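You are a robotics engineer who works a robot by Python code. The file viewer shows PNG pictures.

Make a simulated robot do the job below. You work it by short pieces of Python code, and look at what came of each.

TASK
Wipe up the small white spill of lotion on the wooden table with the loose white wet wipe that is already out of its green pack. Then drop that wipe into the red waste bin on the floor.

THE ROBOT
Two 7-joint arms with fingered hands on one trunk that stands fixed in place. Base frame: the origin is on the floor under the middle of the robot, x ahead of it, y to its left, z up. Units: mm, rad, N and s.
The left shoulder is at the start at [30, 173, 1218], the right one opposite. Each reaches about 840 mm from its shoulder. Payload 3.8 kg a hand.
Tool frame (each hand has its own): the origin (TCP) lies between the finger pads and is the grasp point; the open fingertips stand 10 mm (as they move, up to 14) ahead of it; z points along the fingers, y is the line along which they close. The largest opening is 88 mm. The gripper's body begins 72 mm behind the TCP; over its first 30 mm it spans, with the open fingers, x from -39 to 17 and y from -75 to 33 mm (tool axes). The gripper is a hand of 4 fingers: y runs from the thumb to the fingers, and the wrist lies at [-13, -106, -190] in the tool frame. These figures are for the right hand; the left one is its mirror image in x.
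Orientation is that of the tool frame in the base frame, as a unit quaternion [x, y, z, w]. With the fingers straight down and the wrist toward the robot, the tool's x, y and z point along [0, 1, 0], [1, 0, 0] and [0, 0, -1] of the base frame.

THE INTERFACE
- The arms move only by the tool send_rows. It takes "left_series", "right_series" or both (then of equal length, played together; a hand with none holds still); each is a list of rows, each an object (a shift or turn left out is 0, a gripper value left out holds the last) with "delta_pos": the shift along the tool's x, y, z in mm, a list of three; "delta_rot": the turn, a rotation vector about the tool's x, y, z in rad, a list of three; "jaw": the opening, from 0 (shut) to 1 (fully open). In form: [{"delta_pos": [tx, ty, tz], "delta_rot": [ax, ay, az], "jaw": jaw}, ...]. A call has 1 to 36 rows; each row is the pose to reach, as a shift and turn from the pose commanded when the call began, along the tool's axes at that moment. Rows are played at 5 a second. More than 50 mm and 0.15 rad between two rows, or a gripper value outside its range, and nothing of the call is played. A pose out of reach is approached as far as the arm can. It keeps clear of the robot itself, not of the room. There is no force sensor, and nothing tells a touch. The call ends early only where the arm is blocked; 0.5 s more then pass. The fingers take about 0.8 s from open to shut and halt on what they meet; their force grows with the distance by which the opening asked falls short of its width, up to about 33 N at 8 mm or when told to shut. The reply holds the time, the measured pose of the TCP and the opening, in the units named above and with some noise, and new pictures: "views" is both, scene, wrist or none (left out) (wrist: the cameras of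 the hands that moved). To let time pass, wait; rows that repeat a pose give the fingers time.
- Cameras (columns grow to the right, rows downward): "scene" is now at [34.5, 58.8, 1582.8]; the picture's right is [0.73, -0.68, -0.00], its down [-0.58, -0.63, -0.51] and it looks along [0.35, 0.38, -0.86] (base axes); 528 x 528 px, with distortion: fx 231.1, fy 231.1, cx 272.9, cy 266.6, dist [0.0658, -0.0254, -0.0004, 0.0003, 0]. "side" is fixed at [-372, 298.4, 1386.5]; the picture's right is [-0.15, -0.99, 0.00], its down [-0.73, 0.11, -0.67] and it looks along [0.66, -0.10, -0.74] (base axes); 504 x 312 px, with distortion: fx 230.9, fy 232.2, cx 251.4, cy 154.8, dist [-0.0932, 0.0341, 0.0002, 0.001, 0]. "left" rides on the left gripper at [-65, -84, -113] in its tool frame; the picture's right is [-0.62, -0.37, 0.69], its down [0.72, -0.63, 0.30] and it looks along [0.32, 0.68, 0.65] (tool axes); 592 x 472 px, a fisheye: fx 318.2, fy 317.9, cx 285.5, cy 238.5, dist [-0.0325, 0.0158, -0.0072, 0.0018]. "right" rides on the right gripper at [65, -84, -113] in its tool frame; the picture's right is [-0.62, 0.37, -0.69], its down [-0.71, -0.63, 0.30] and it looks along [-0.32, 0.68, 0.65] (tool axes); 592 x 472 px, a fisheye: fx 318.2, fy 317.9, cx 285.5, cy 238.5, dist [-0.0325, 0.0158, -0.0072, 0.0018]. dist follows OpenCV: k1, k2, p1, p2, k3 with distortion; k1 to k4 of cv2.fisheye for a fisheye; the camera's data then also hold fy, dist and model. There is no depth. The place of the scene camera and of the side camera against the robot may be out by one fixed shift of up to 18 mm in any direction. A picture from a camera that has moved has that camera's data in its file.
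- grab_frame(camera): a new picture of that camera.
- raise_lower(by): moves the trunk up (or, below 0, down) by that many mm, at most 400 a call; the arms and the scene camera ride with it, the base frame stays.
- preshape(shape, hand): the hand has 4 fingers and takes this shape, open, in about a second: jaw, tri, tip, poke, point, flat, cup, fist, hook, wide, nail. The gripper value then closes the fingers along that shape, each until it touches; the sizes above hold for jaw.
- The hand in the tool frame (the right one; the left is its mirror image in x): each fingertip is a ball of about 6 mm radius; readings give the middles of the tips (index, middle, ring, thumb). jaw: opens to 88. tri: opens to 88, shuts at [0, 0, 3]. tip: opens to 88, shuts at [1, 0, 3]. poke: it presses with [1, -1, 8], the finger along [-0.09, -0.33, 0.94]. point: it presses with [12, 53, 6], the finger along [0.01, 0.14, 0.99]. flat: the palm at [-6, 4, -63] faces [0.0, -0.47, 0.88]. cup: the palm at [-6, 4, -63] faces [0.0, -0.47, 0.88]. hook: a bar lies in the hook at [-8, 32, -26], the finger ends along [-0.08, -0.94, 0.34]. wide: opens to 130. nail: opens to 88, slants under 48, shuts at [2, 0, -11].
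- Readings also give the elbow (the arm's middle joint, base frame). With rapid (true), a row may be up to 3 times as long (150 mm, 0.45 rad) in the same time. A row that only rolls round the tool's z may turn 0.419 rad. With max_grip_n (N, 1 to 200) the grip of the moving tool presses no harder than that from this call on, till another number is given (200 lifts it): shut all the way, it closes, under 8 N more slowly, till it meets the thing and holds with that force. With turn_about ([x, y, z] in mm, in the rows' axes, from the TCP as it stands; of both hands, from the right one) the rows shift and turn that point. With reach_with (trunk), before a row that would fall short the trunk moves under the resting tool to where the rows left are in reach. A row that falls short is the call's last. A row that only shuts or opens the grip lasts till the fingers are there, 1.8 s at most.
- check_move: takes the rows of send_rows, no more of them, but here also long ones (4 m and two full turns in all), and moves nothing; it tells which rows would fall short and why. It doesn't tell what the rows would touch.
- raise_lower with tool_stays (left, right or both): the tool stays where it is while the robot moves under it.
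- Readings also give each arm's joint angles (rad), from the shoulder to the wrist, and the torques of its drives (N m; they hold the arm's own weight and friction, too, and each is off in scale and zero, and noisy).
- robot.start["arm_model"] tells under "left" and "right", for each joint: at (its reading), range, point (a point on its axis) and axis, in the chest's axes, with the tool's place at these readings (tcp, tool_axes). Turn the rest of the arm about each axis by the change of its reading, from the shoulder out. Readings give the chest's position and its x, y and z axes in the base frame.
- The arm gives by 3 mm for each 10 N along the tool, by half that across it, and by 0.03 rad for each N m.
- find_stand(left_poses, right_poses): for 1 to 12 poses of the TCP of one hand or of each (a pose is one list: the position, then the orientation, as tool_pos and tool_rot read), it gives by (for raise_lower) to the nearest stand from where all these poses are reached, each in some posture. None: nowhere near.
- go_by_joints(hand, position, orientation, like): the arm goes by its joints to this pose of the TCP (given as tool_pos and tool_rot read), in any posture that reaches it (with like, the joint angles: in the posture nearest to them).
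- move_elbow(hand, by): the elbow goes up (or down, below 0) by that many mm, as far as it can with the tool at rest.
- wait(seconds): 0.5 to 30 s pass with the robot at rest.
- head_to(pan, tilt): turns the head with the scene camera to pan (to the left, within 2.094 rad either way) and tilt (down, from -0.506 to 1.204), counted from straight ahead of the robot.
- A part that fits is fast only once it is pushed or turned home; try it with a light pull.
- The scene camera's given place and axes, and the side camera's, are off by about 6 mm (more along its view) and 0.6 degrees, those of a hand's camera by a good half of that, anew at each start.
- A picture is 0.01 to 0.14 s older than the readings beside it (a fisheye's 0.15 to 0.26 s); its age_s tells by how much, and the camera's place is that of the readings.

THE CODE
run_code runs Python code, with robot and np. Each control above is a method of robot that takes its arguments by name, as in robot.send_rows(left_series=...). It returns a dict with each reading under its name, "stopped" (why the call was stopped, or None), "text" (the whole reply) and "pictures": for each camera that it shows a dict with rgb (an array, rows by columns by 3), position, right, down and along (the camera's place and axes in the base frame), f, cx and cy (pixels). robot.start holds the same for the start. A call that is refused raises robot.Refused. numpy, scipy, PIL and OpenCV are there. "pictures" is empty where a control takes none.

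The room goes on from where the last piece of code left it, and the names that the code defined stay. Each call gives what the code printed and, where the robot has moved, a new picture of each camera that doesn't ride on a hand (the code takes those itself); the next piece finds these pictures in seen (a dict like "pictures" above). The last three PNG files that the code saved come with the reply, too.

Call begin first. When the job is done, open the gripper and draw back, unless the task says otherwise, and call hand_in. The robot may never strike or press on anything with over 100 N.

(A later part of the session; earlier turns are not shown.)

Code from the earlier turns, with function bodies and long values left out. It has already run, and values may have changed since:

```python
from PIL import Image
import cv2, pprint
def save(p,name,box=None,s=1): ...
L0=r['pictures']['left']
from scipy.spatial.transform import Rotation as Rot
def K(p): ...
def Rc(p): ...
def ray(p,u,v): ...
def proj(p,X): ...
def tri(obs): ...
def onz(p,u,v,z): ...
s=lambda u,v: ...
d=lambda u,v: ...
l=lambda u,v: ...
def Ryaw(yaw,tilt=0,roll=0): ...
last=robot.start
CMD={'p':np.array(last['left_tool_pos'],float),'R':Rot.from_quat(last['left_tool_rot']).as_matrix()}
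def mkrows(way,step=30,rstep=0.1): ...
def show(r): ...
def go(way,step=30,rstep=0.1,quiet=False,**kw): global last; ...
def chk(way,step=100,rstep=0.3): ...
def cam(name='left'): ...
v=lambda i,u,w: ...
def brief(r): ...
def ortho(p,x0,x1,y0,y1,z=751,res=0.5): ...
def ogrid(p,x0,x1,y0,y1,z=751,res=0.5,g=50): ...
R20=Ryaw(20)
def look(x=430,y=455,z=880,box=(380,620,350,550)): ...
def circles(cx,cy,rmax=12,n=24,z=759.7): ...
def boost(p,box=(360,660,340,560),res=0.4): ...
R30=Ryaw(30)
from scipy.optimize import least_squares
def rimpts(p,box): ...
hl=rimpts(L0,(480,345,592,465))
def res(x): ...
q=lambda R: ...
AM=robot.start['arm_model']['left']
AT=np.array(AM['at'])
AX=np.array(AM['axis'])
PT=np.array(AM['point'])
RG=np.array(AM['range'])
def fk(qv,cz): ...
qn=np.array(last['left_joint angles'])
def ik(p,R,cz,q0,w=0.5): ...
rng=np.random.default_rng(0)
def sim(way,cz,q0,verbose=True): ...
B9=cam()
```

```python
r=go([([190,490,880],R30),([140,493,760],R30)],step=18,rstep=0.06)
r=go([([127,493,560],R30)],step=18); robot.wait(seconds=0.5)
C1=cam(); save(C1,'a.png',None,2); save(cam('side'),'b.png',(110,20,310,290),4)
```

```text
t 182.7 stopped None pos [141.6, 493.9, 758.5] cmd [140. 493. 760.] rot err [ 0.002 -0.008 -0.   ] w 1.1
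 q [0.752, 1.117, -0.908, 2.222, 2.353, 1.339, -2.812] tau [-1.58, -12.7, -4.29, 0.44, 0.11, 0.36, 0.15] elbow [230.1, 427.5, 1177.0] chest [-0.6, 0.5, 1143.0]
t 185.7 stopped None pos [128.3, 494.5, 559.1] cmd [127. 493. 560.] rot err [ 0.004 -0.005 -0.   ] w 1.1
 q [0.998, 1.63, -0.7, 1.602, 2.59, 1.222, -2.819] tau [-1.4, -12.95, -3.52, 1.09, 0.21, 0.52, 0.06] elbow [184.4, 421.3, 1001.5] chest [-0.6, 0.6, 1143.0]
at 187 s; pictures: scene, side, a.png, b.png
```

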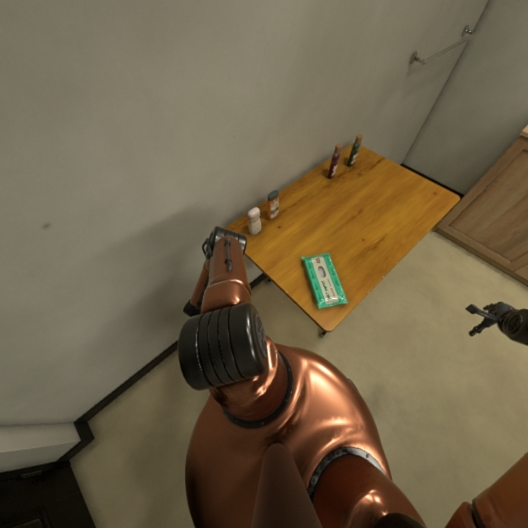

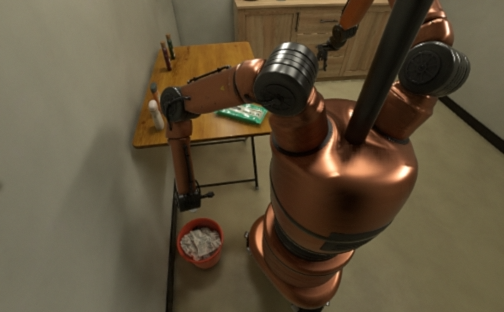

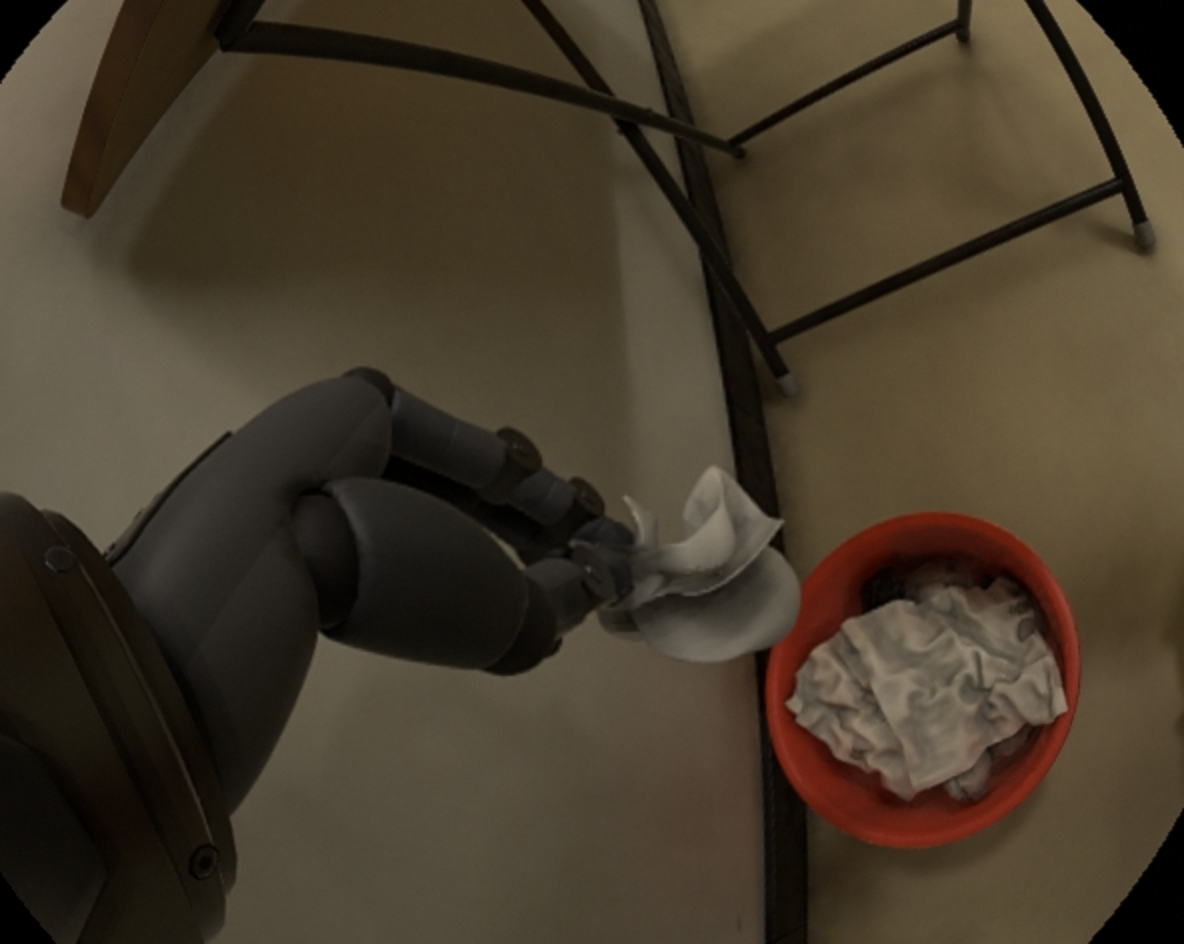

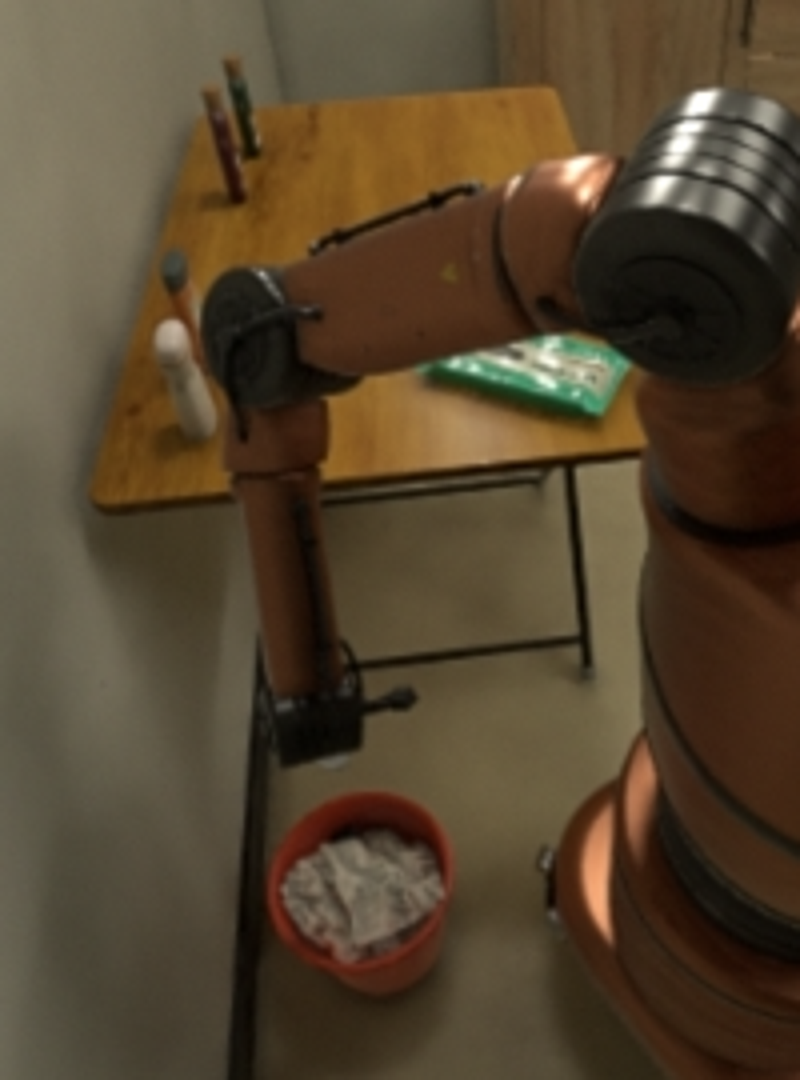

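```python
h1=rimpts(C1,(375,250,550,430)); h9=rimpts(B9,(440,345,550,460))
def res(x):
    out=[]
    for p,h in ((L0,hl),(C1,h1),(B9,h9)):
        e=np.array([np.linalg.norm(onz(p,u,w,x[2])[:2]-x[:2])-x[3] for u,w in h]); out+=list(e/np.sqrt(len(h)))
    return out
fit=least_squares(res,[127,494,230,110]); print(fit.x,np.linalg.norm(fit.fun))
print('paper',tri([(C1,1066/2,708/2),(B9,1076/2,808/2)]),tri([(C1,787/2,704/2),(B9,908/2,829/2)]),tri([(C1,910/2,797/2),(B9,982/2,867/2)]))
r=robot.raise_lower(by=-130); last=r; print(r['text'])
CMD['p']=np.array(r['left_tool_pos']); CMD['R']=Rot.from_quat(r['left_tool_rot']).as_matrix()
C2=cam(); save(C2,'a.png',None,2)
```

```text
[124.587 497.237 225.334 119.694] 2.5659235104510794
paper (array([ 79.928, 393.906, 213.508]), [0.6, 0.6]) (array([124.222, 602.045, 218.808]), [2.2, 2.2]) (array([ 30.216, 535.427, 123.998]), [0.1, 0.1])
clock: 189.0
left_tool_pos: [127.5, 494.5, 429.3]
left_tool_rot: [0.5, 0.866, 0.002, 0.002]
left_width: 1.1
left_shape: jaw
left_fingertips: [[-7.3, 9.0, 4.4], [5.8, 5.6, 1.8], [22.6, 1.8, 0.4], [-2.0, -0.4, 0.1]]
left_joint angles: [1.004, 1.625, -0.695, 1.6, 2.587, 1.218, -2.826]
left_joint torques: [-0.6, -12.28, -3.29, 0.49, 0.24, 0.36, 0.11]
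left_elbow: [185.3, 422.0, 872.2]
right_tool_pos: [590.4, -172.7, 747.3]
right_tool_rot: [0.707, 0.707, 0.0, 0.0]
right_width: 87.6
right_shape: jaw
right_fingertips: [[5.0, 48.9, 2.3], [-8.7, 49.8, 2.4], [-22.7, 49.9, 0.1], [-0.3, -50.8, 1.5]]
right_joint angles: [-0.264, 0.972, -0.48, 1.707, -0.332, -0.141, 0.337]
right_joint torques: [-6.35, -11.79, -0.06, -2.83, 0.06, -0.67, 0.03]
right_elbow: [308.6, -173.9, 1179.0]
trunk travel left (down, up): [-20.0, 570.0]
chest position: [-0.1, 0.4, 1013.6]
chest axes: [[1.0, 0.0, -0.0002], [0.0, 1.0, -0.0001], [0.0002, 0.0001, 1.0]]
head pan, tilt: [0.826, 1.033]
at 189 s; pictures: scene, side, a.png
```

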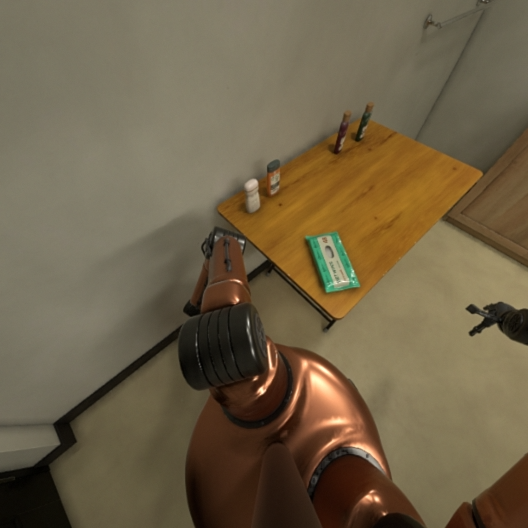

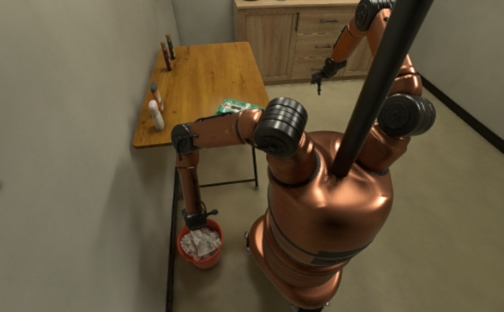

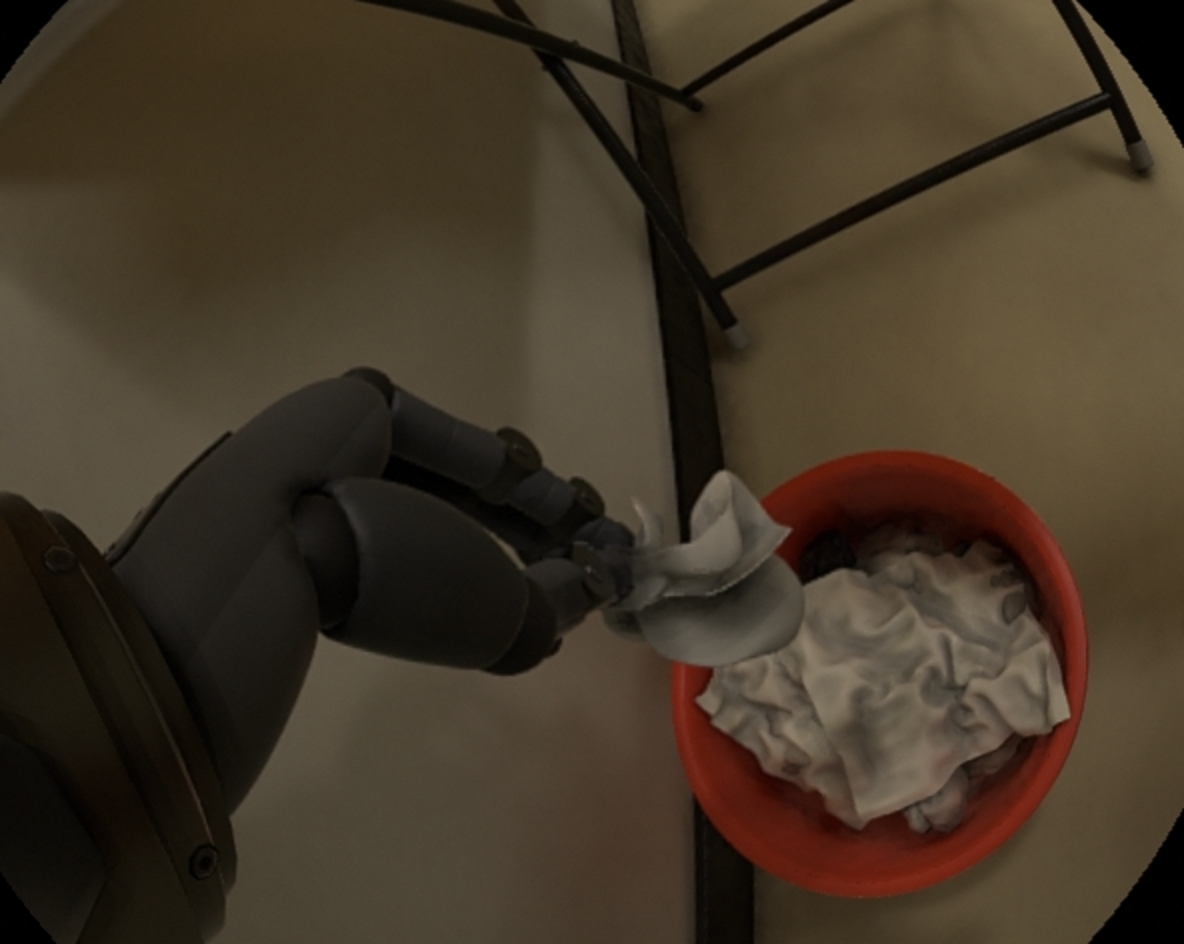

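```python
sim([([122,503,295],R30)],1013.6,np.array(last['left_joint angles']))
chk([([122,503,295],R30)],step=20)
r=go([([124,500,360],R30)],step=14)
if r['left_elbow'][0]<200:
    r=go([([122,503,300],R30)],step=12)
robot.wait(seconds=0.5)
C3=cam(); save(C3,'a.png',None,2); save(cam('side'),'b.png',(150,170,270,290),7)
```

```text
[127. 496. 410.] [ 1.03  1.68 -0.69  1.51  2.59  1.18 -2.81] 0.0 elbow [174. 420. 859.] wrist [ 28. 453. 599.]
[123. 502. 314.] [ 1.21  1.96 -0.69  0.94  2.58  0.95 -2.72] 0.0 elbow [112. 383. 780.] wrist [ 25. 460. 504.]
[122. 503. 295.] [ 1.27  2.04 -0.71  0.76  2.55  0.87 -2.67] 0.0 elbow [ 90. 369. 762.] wrist [ 24. 461. 485.]
every row is in reach
left fingertips at the last pose, as now bent (base frame): [[134.0, 501.0, 290.0], [125.0, 510.0, 293.0], [112.0, 523.0, 295.0], [123.0, 500.0, 295.0]]
t 191.3 stopped None pos [123.5, 498.3, 358.7] cmd [124. 500. 360.] rot err [-0.004  0.    -0.003] w 1.1
 q [1.108, 1.81, -0.682, 1.253, 2.59, 1.075, -2.772] tau [-0.88, -11.98, -2.84, 0.52, 0.25, 0.52, 0.06] elbow [146.1, 405.5, 819.7] chest [-0.1, 0.5, 1013.5]
t 192.9 stopped None pos [121.5, 503.6, 298.8] cmd [122. 503. 300.] rot err [-0.004  0.    -0.003] w 1.1
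 q [1.276, 1.993, -0.642, 0.815, 2.498, 0.871, -2.712] tau [0.09, -10.71, -2.2, -1.15, 0.22, 0.36, 0.09] elbow [92.5, 378.8, 768.9] chest [0.0, 0.1, 1012.6]
at 194 s; pictures: scene, side, a.png, b.png
```

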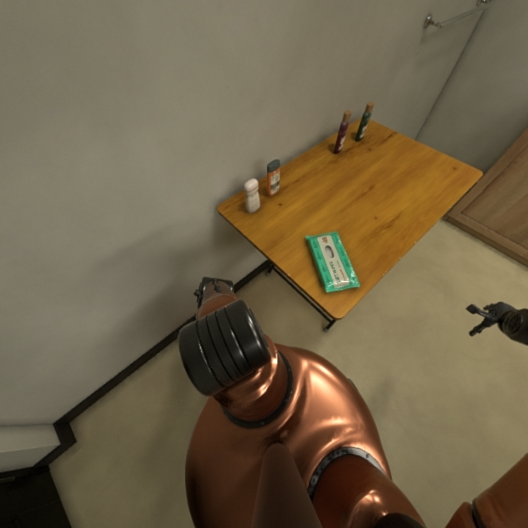

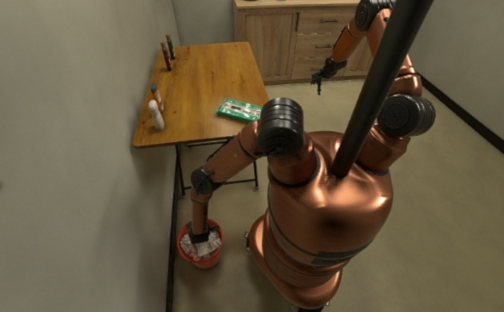

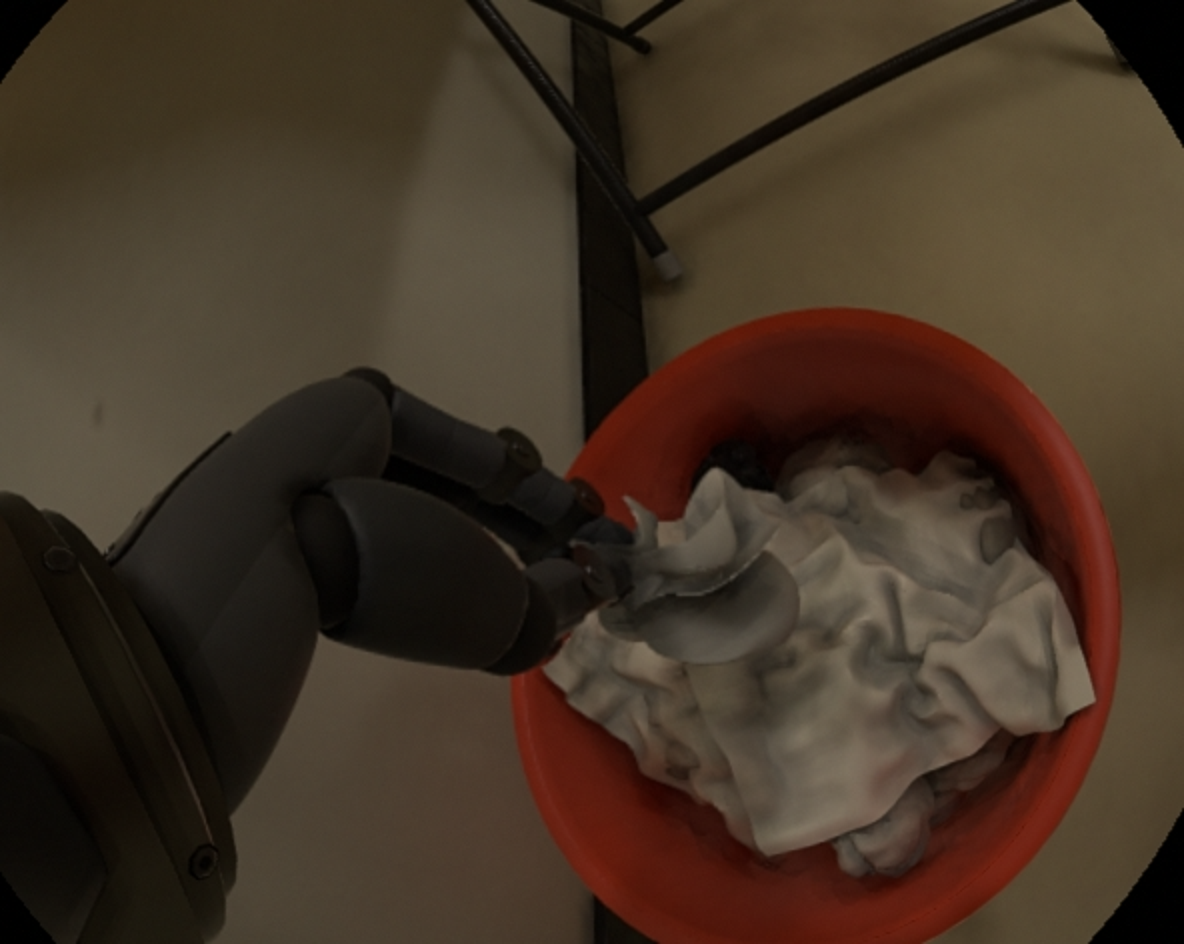

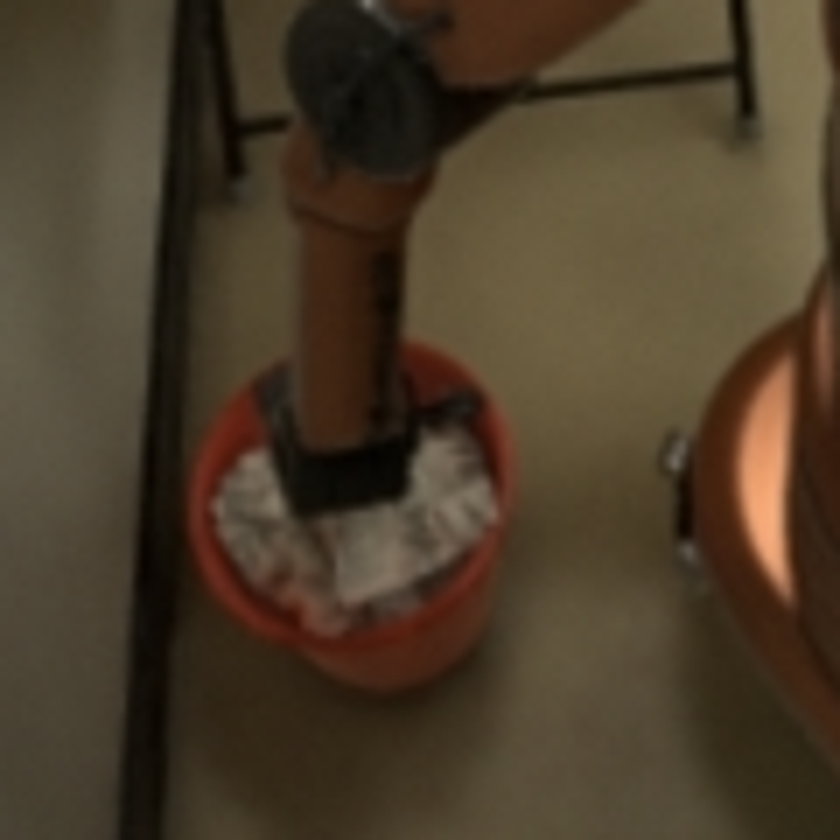

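```python
r=go([(CMD['p'],None,j) for j in (0.2,0.45,0.7,0.9,0.9)]); robot.wait(seconds=1.0)
C4=cam(); save(C4,'a.png',None,2)
```

```text
t 197.6 stopped None pos [121.6, 503.6, 298.6] cmd [122. 503. 300.] rot err [-0.004  0.    -0.003] w 77.8
 q [1.276, 1.993, -0.642, 0.813, 2.499, 0.871, -2.712] tau [-0.31, -11.2, -2.19, -0.81, 0.19, 0.43, 0.1] elbow [92.5, 378.8, 768.9] chest [-0.1, 0.1, 1012.6]
at 199 s; pictures: scene, side, a.png
```

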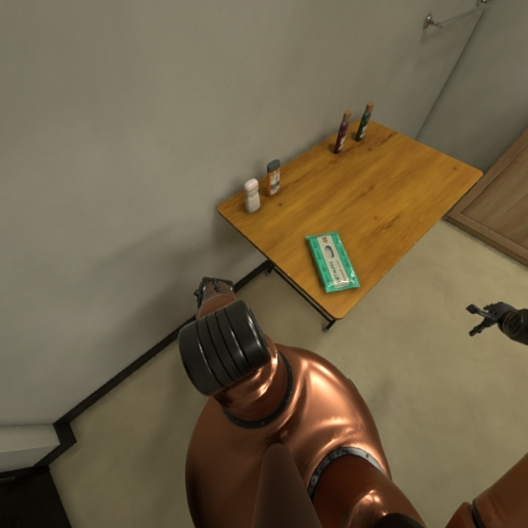

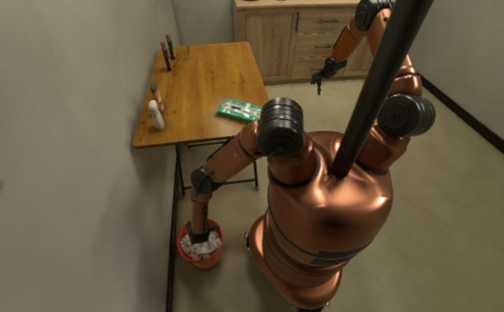

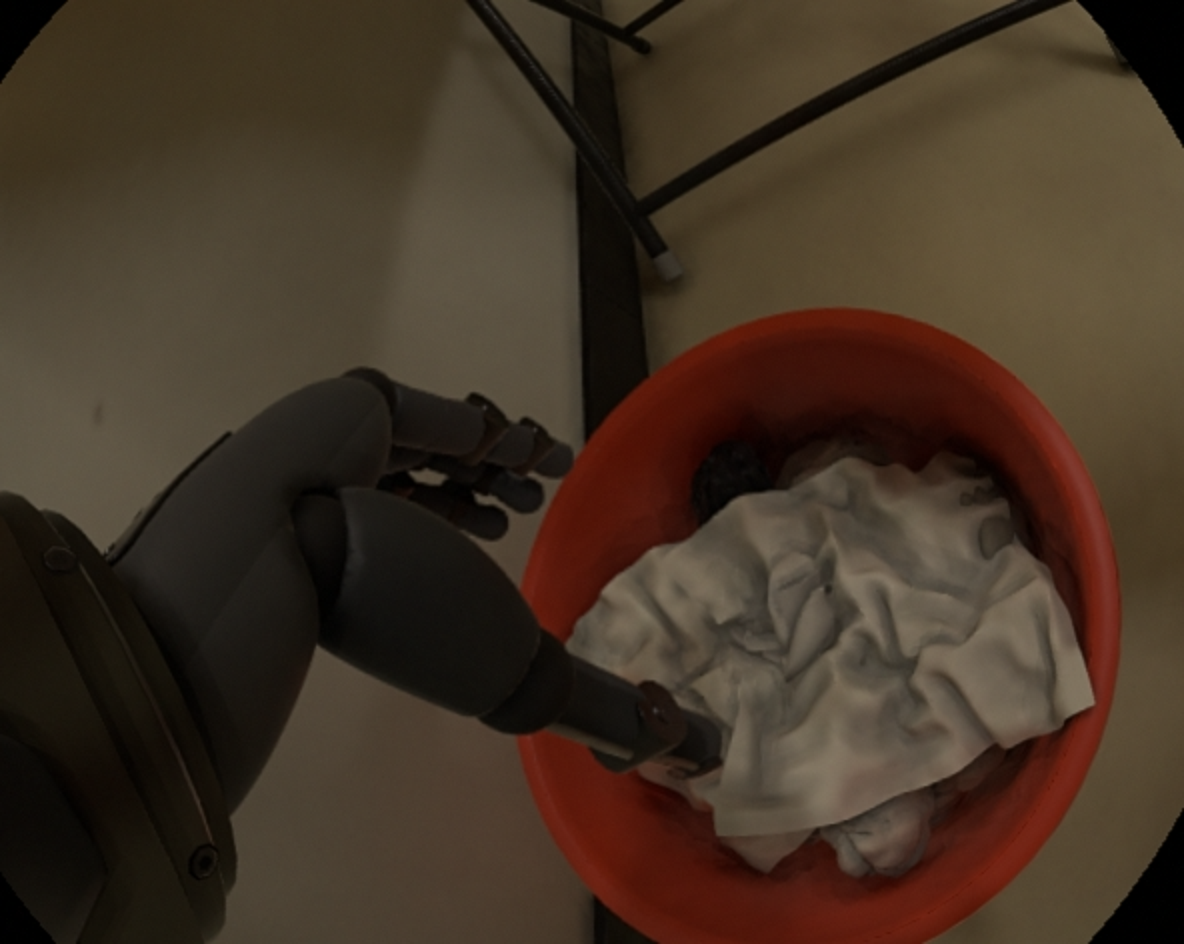

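```python
r=go([([122,500,330],R30,1.0)],step=12,quiet=True); robot.wait(seconds=0.5); C5=cam()
r=go([([127,494.5,429],R30)],step=18); robot.wait(seconds=0.5); C6=cam()
def crop(p,box,s,g=1.6):
    im=np.clip(p['rgb'][box[1]:box[3],box[0]:box[2]]*g,0,255).astype(np.uint8)
    return cv2.resize(im,None,fx=s,fy=s,interpolation=cv2.INTER_CUBIC)
Image.fromarray(np.hstack([crop(C2,(330,215,555,455),3),crop(C6,(330,215,555,455),3)])).save('a.png')
Image.fromarray(crop(C4,(260,190,570,460),3.5)).save('b.png')
Image.fromarray(crop(C5,(260,190,570,460),3.5)).save('c.png')
```

```text
t 201.7 stopped None pos [128.7, 494.3, 428.1] cmd [127.  494.5 429. ] rot err [-0.003  0.002 -0.   ] w 87.8
 q [1.068, 1.573, -0.607, 1.602, 2.531, 1.157, -2.904] tau [-0.85, -12.49, -3.26, 0.35, 0.05, 0.39, 0.15] elbow [168.1, 440.0, 883.9] chest [-0.1, 0.1, 1013.1]
at 202 s; pictures: scene, side, a.png, b.png, c.png
```

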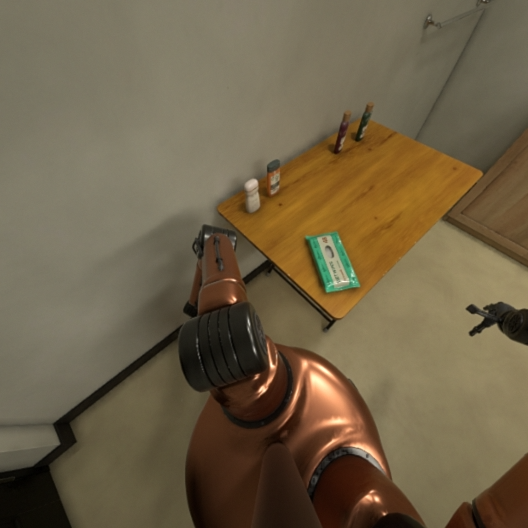

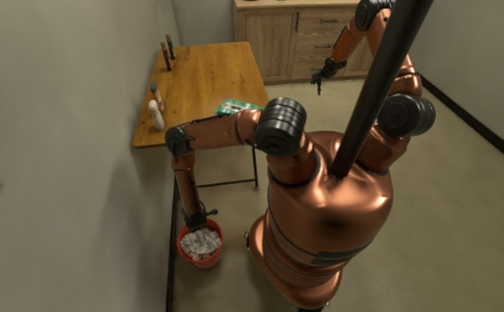

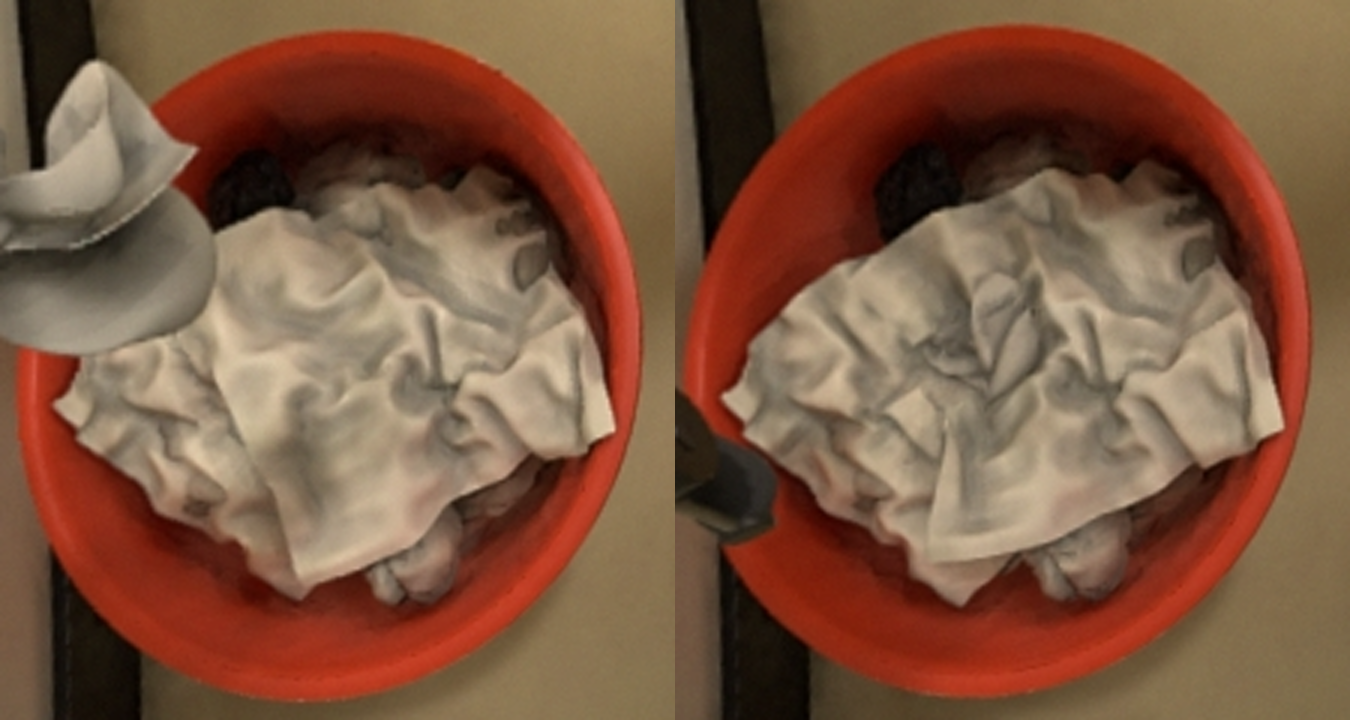

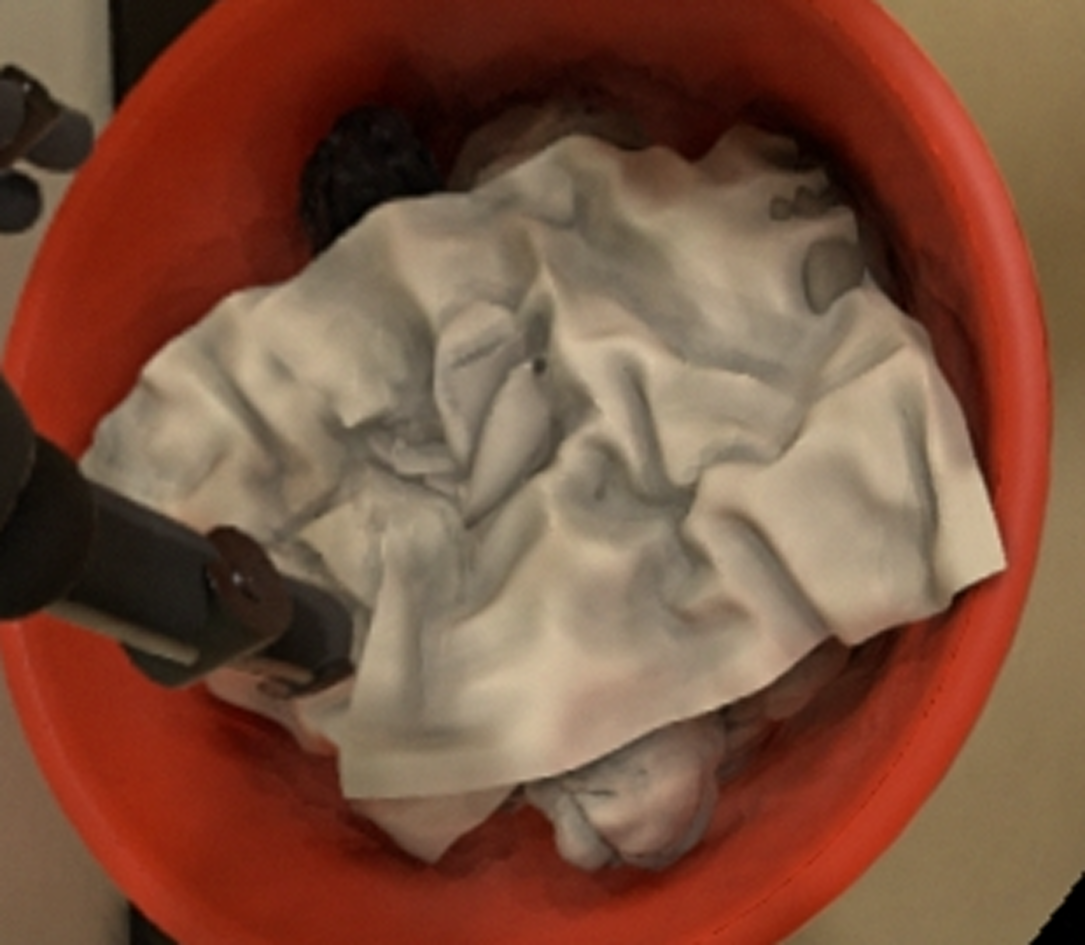

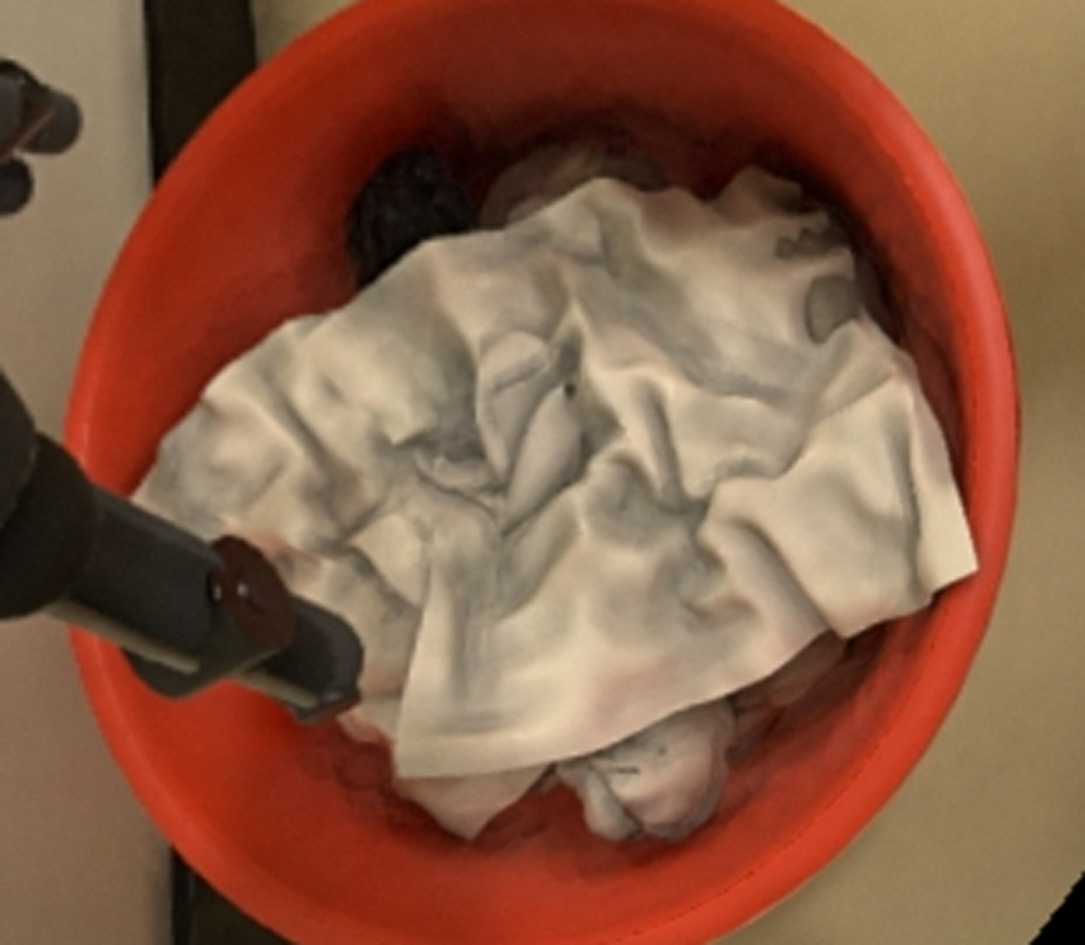

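```python
print('wipe in bin',tri([(C4,260+468/3.5,190+520/3.5),(C6,330+(990-675)/3,215+403/3)]))
r=robot.raise_lower(by=205); last=r
CMD['p']=np.array(r['left_tool_pos']); CMD['R']=Rot.from_quat(r['left_tool_rot']).as_matrix(); show(r)
way=[([140,490,850],R30),([190,480,940],R30),([310,455,960],Ryaw(10))]
chk(way,step=40,rstep=0.12)
r=go(way,step=22,rstep=0.06); robot.wait(seconds=0.5)
E=cam(); save(E,'a.png',None,2); Image.fromarray(boost(E,(300,760,200,620),0.7)).save('b.png')
```

```text
wipe in bin (array([107.773, 500.308, 194.902]), [0.0, 0.0])
t 205.3 stopped None pos [128.2, 494.4, 633.7] cmd [128.2 494.4 633.7] rot err [0. 0. 0.] w 87.8
 q [1.072, 1.564, -0.604, 1.609, 2.525, 1.157, -2.909] tau [-1.36, -13.32, -3.35, 0.86, 0.1, 0.51, 0.1] elbow [167.6, 439.5, 1087.5] chest [0.3, 2.0, 1215.5]
every row is in reach
left fingertips at the last pose, as now bent (base frame): [[359.0, 457.0, 958.0], [358.0, 472.0, 957.0], [356.0, 486.0, 960.0], [261.0, 445.0, 959.0]]
t 209.9 stopped None pos [310.2, 453.5, 959.8] cmd [310. 455. 960.] rot err [0.004 0.007 0.004] w 87.8
 q [0.127, 0.735, -1.084, 2.253, 2.049, 0.904, -2.592] tau [-2.54, -10.71, -3.08, -1.43, 0.32, 0.47, 0.07] elbow [250.9, 309.1, 1410.1] chest [0.7, 0.4, 1217.2]
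at 210 s; pictures: scene, side, a.png, b.png
```

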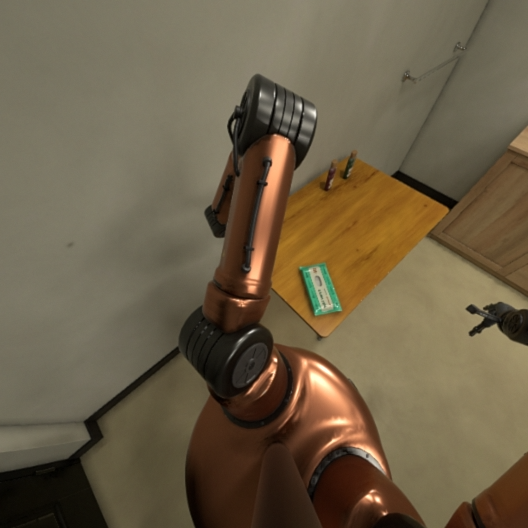

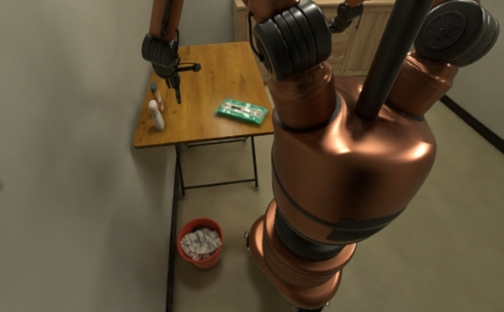

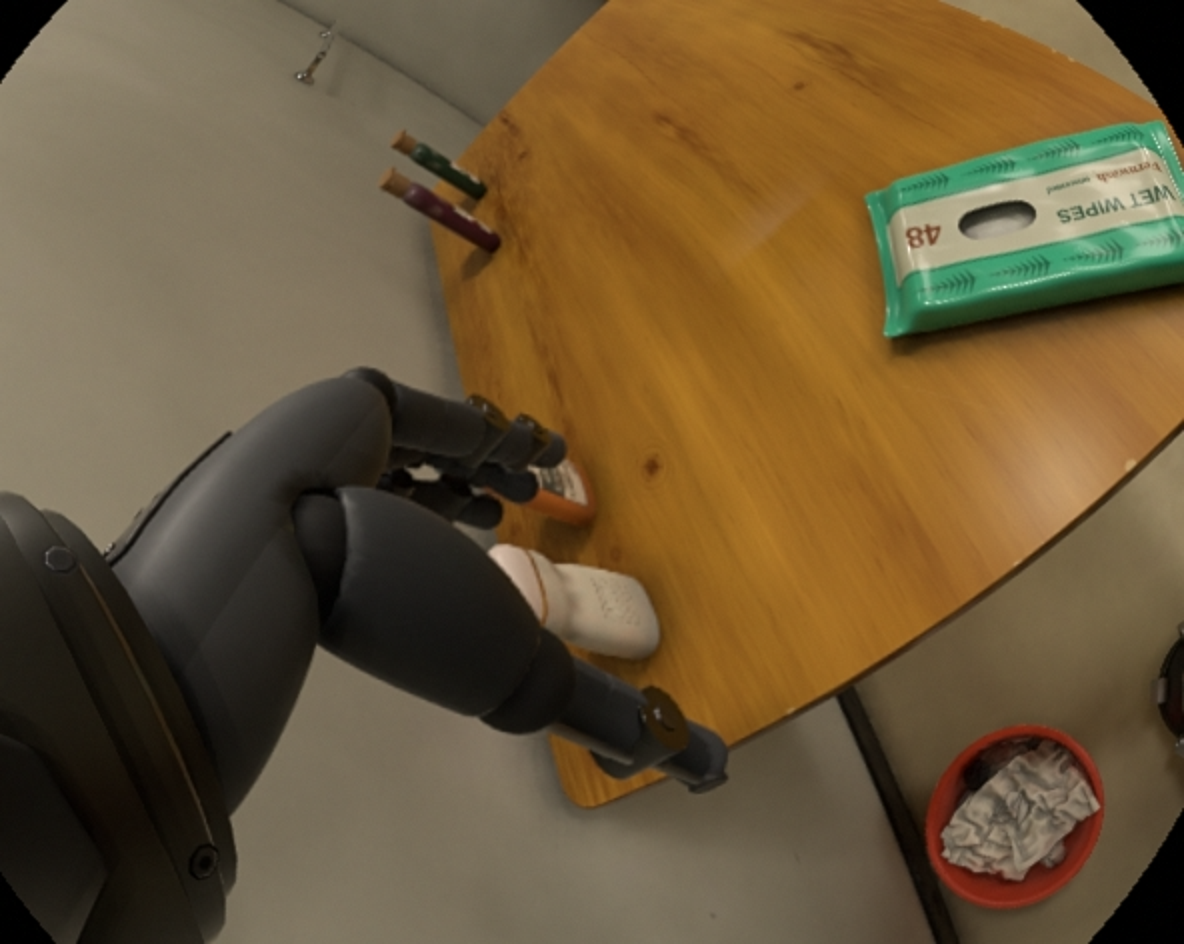

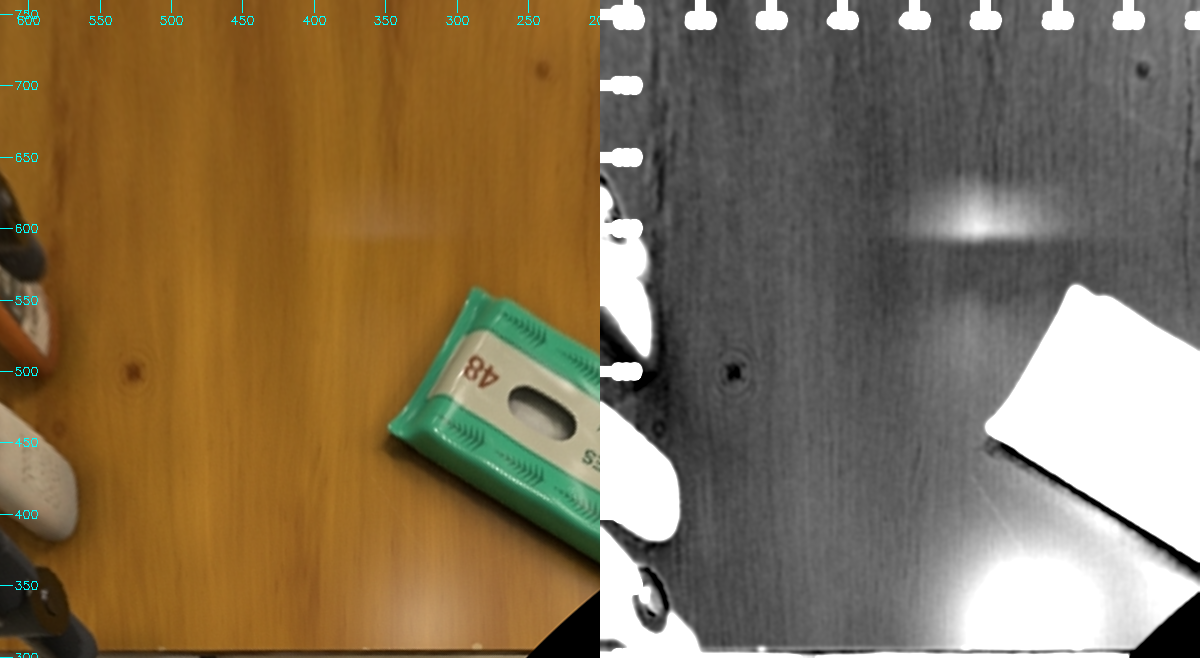

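Request:
hand_in()

```text
Handed in.
```

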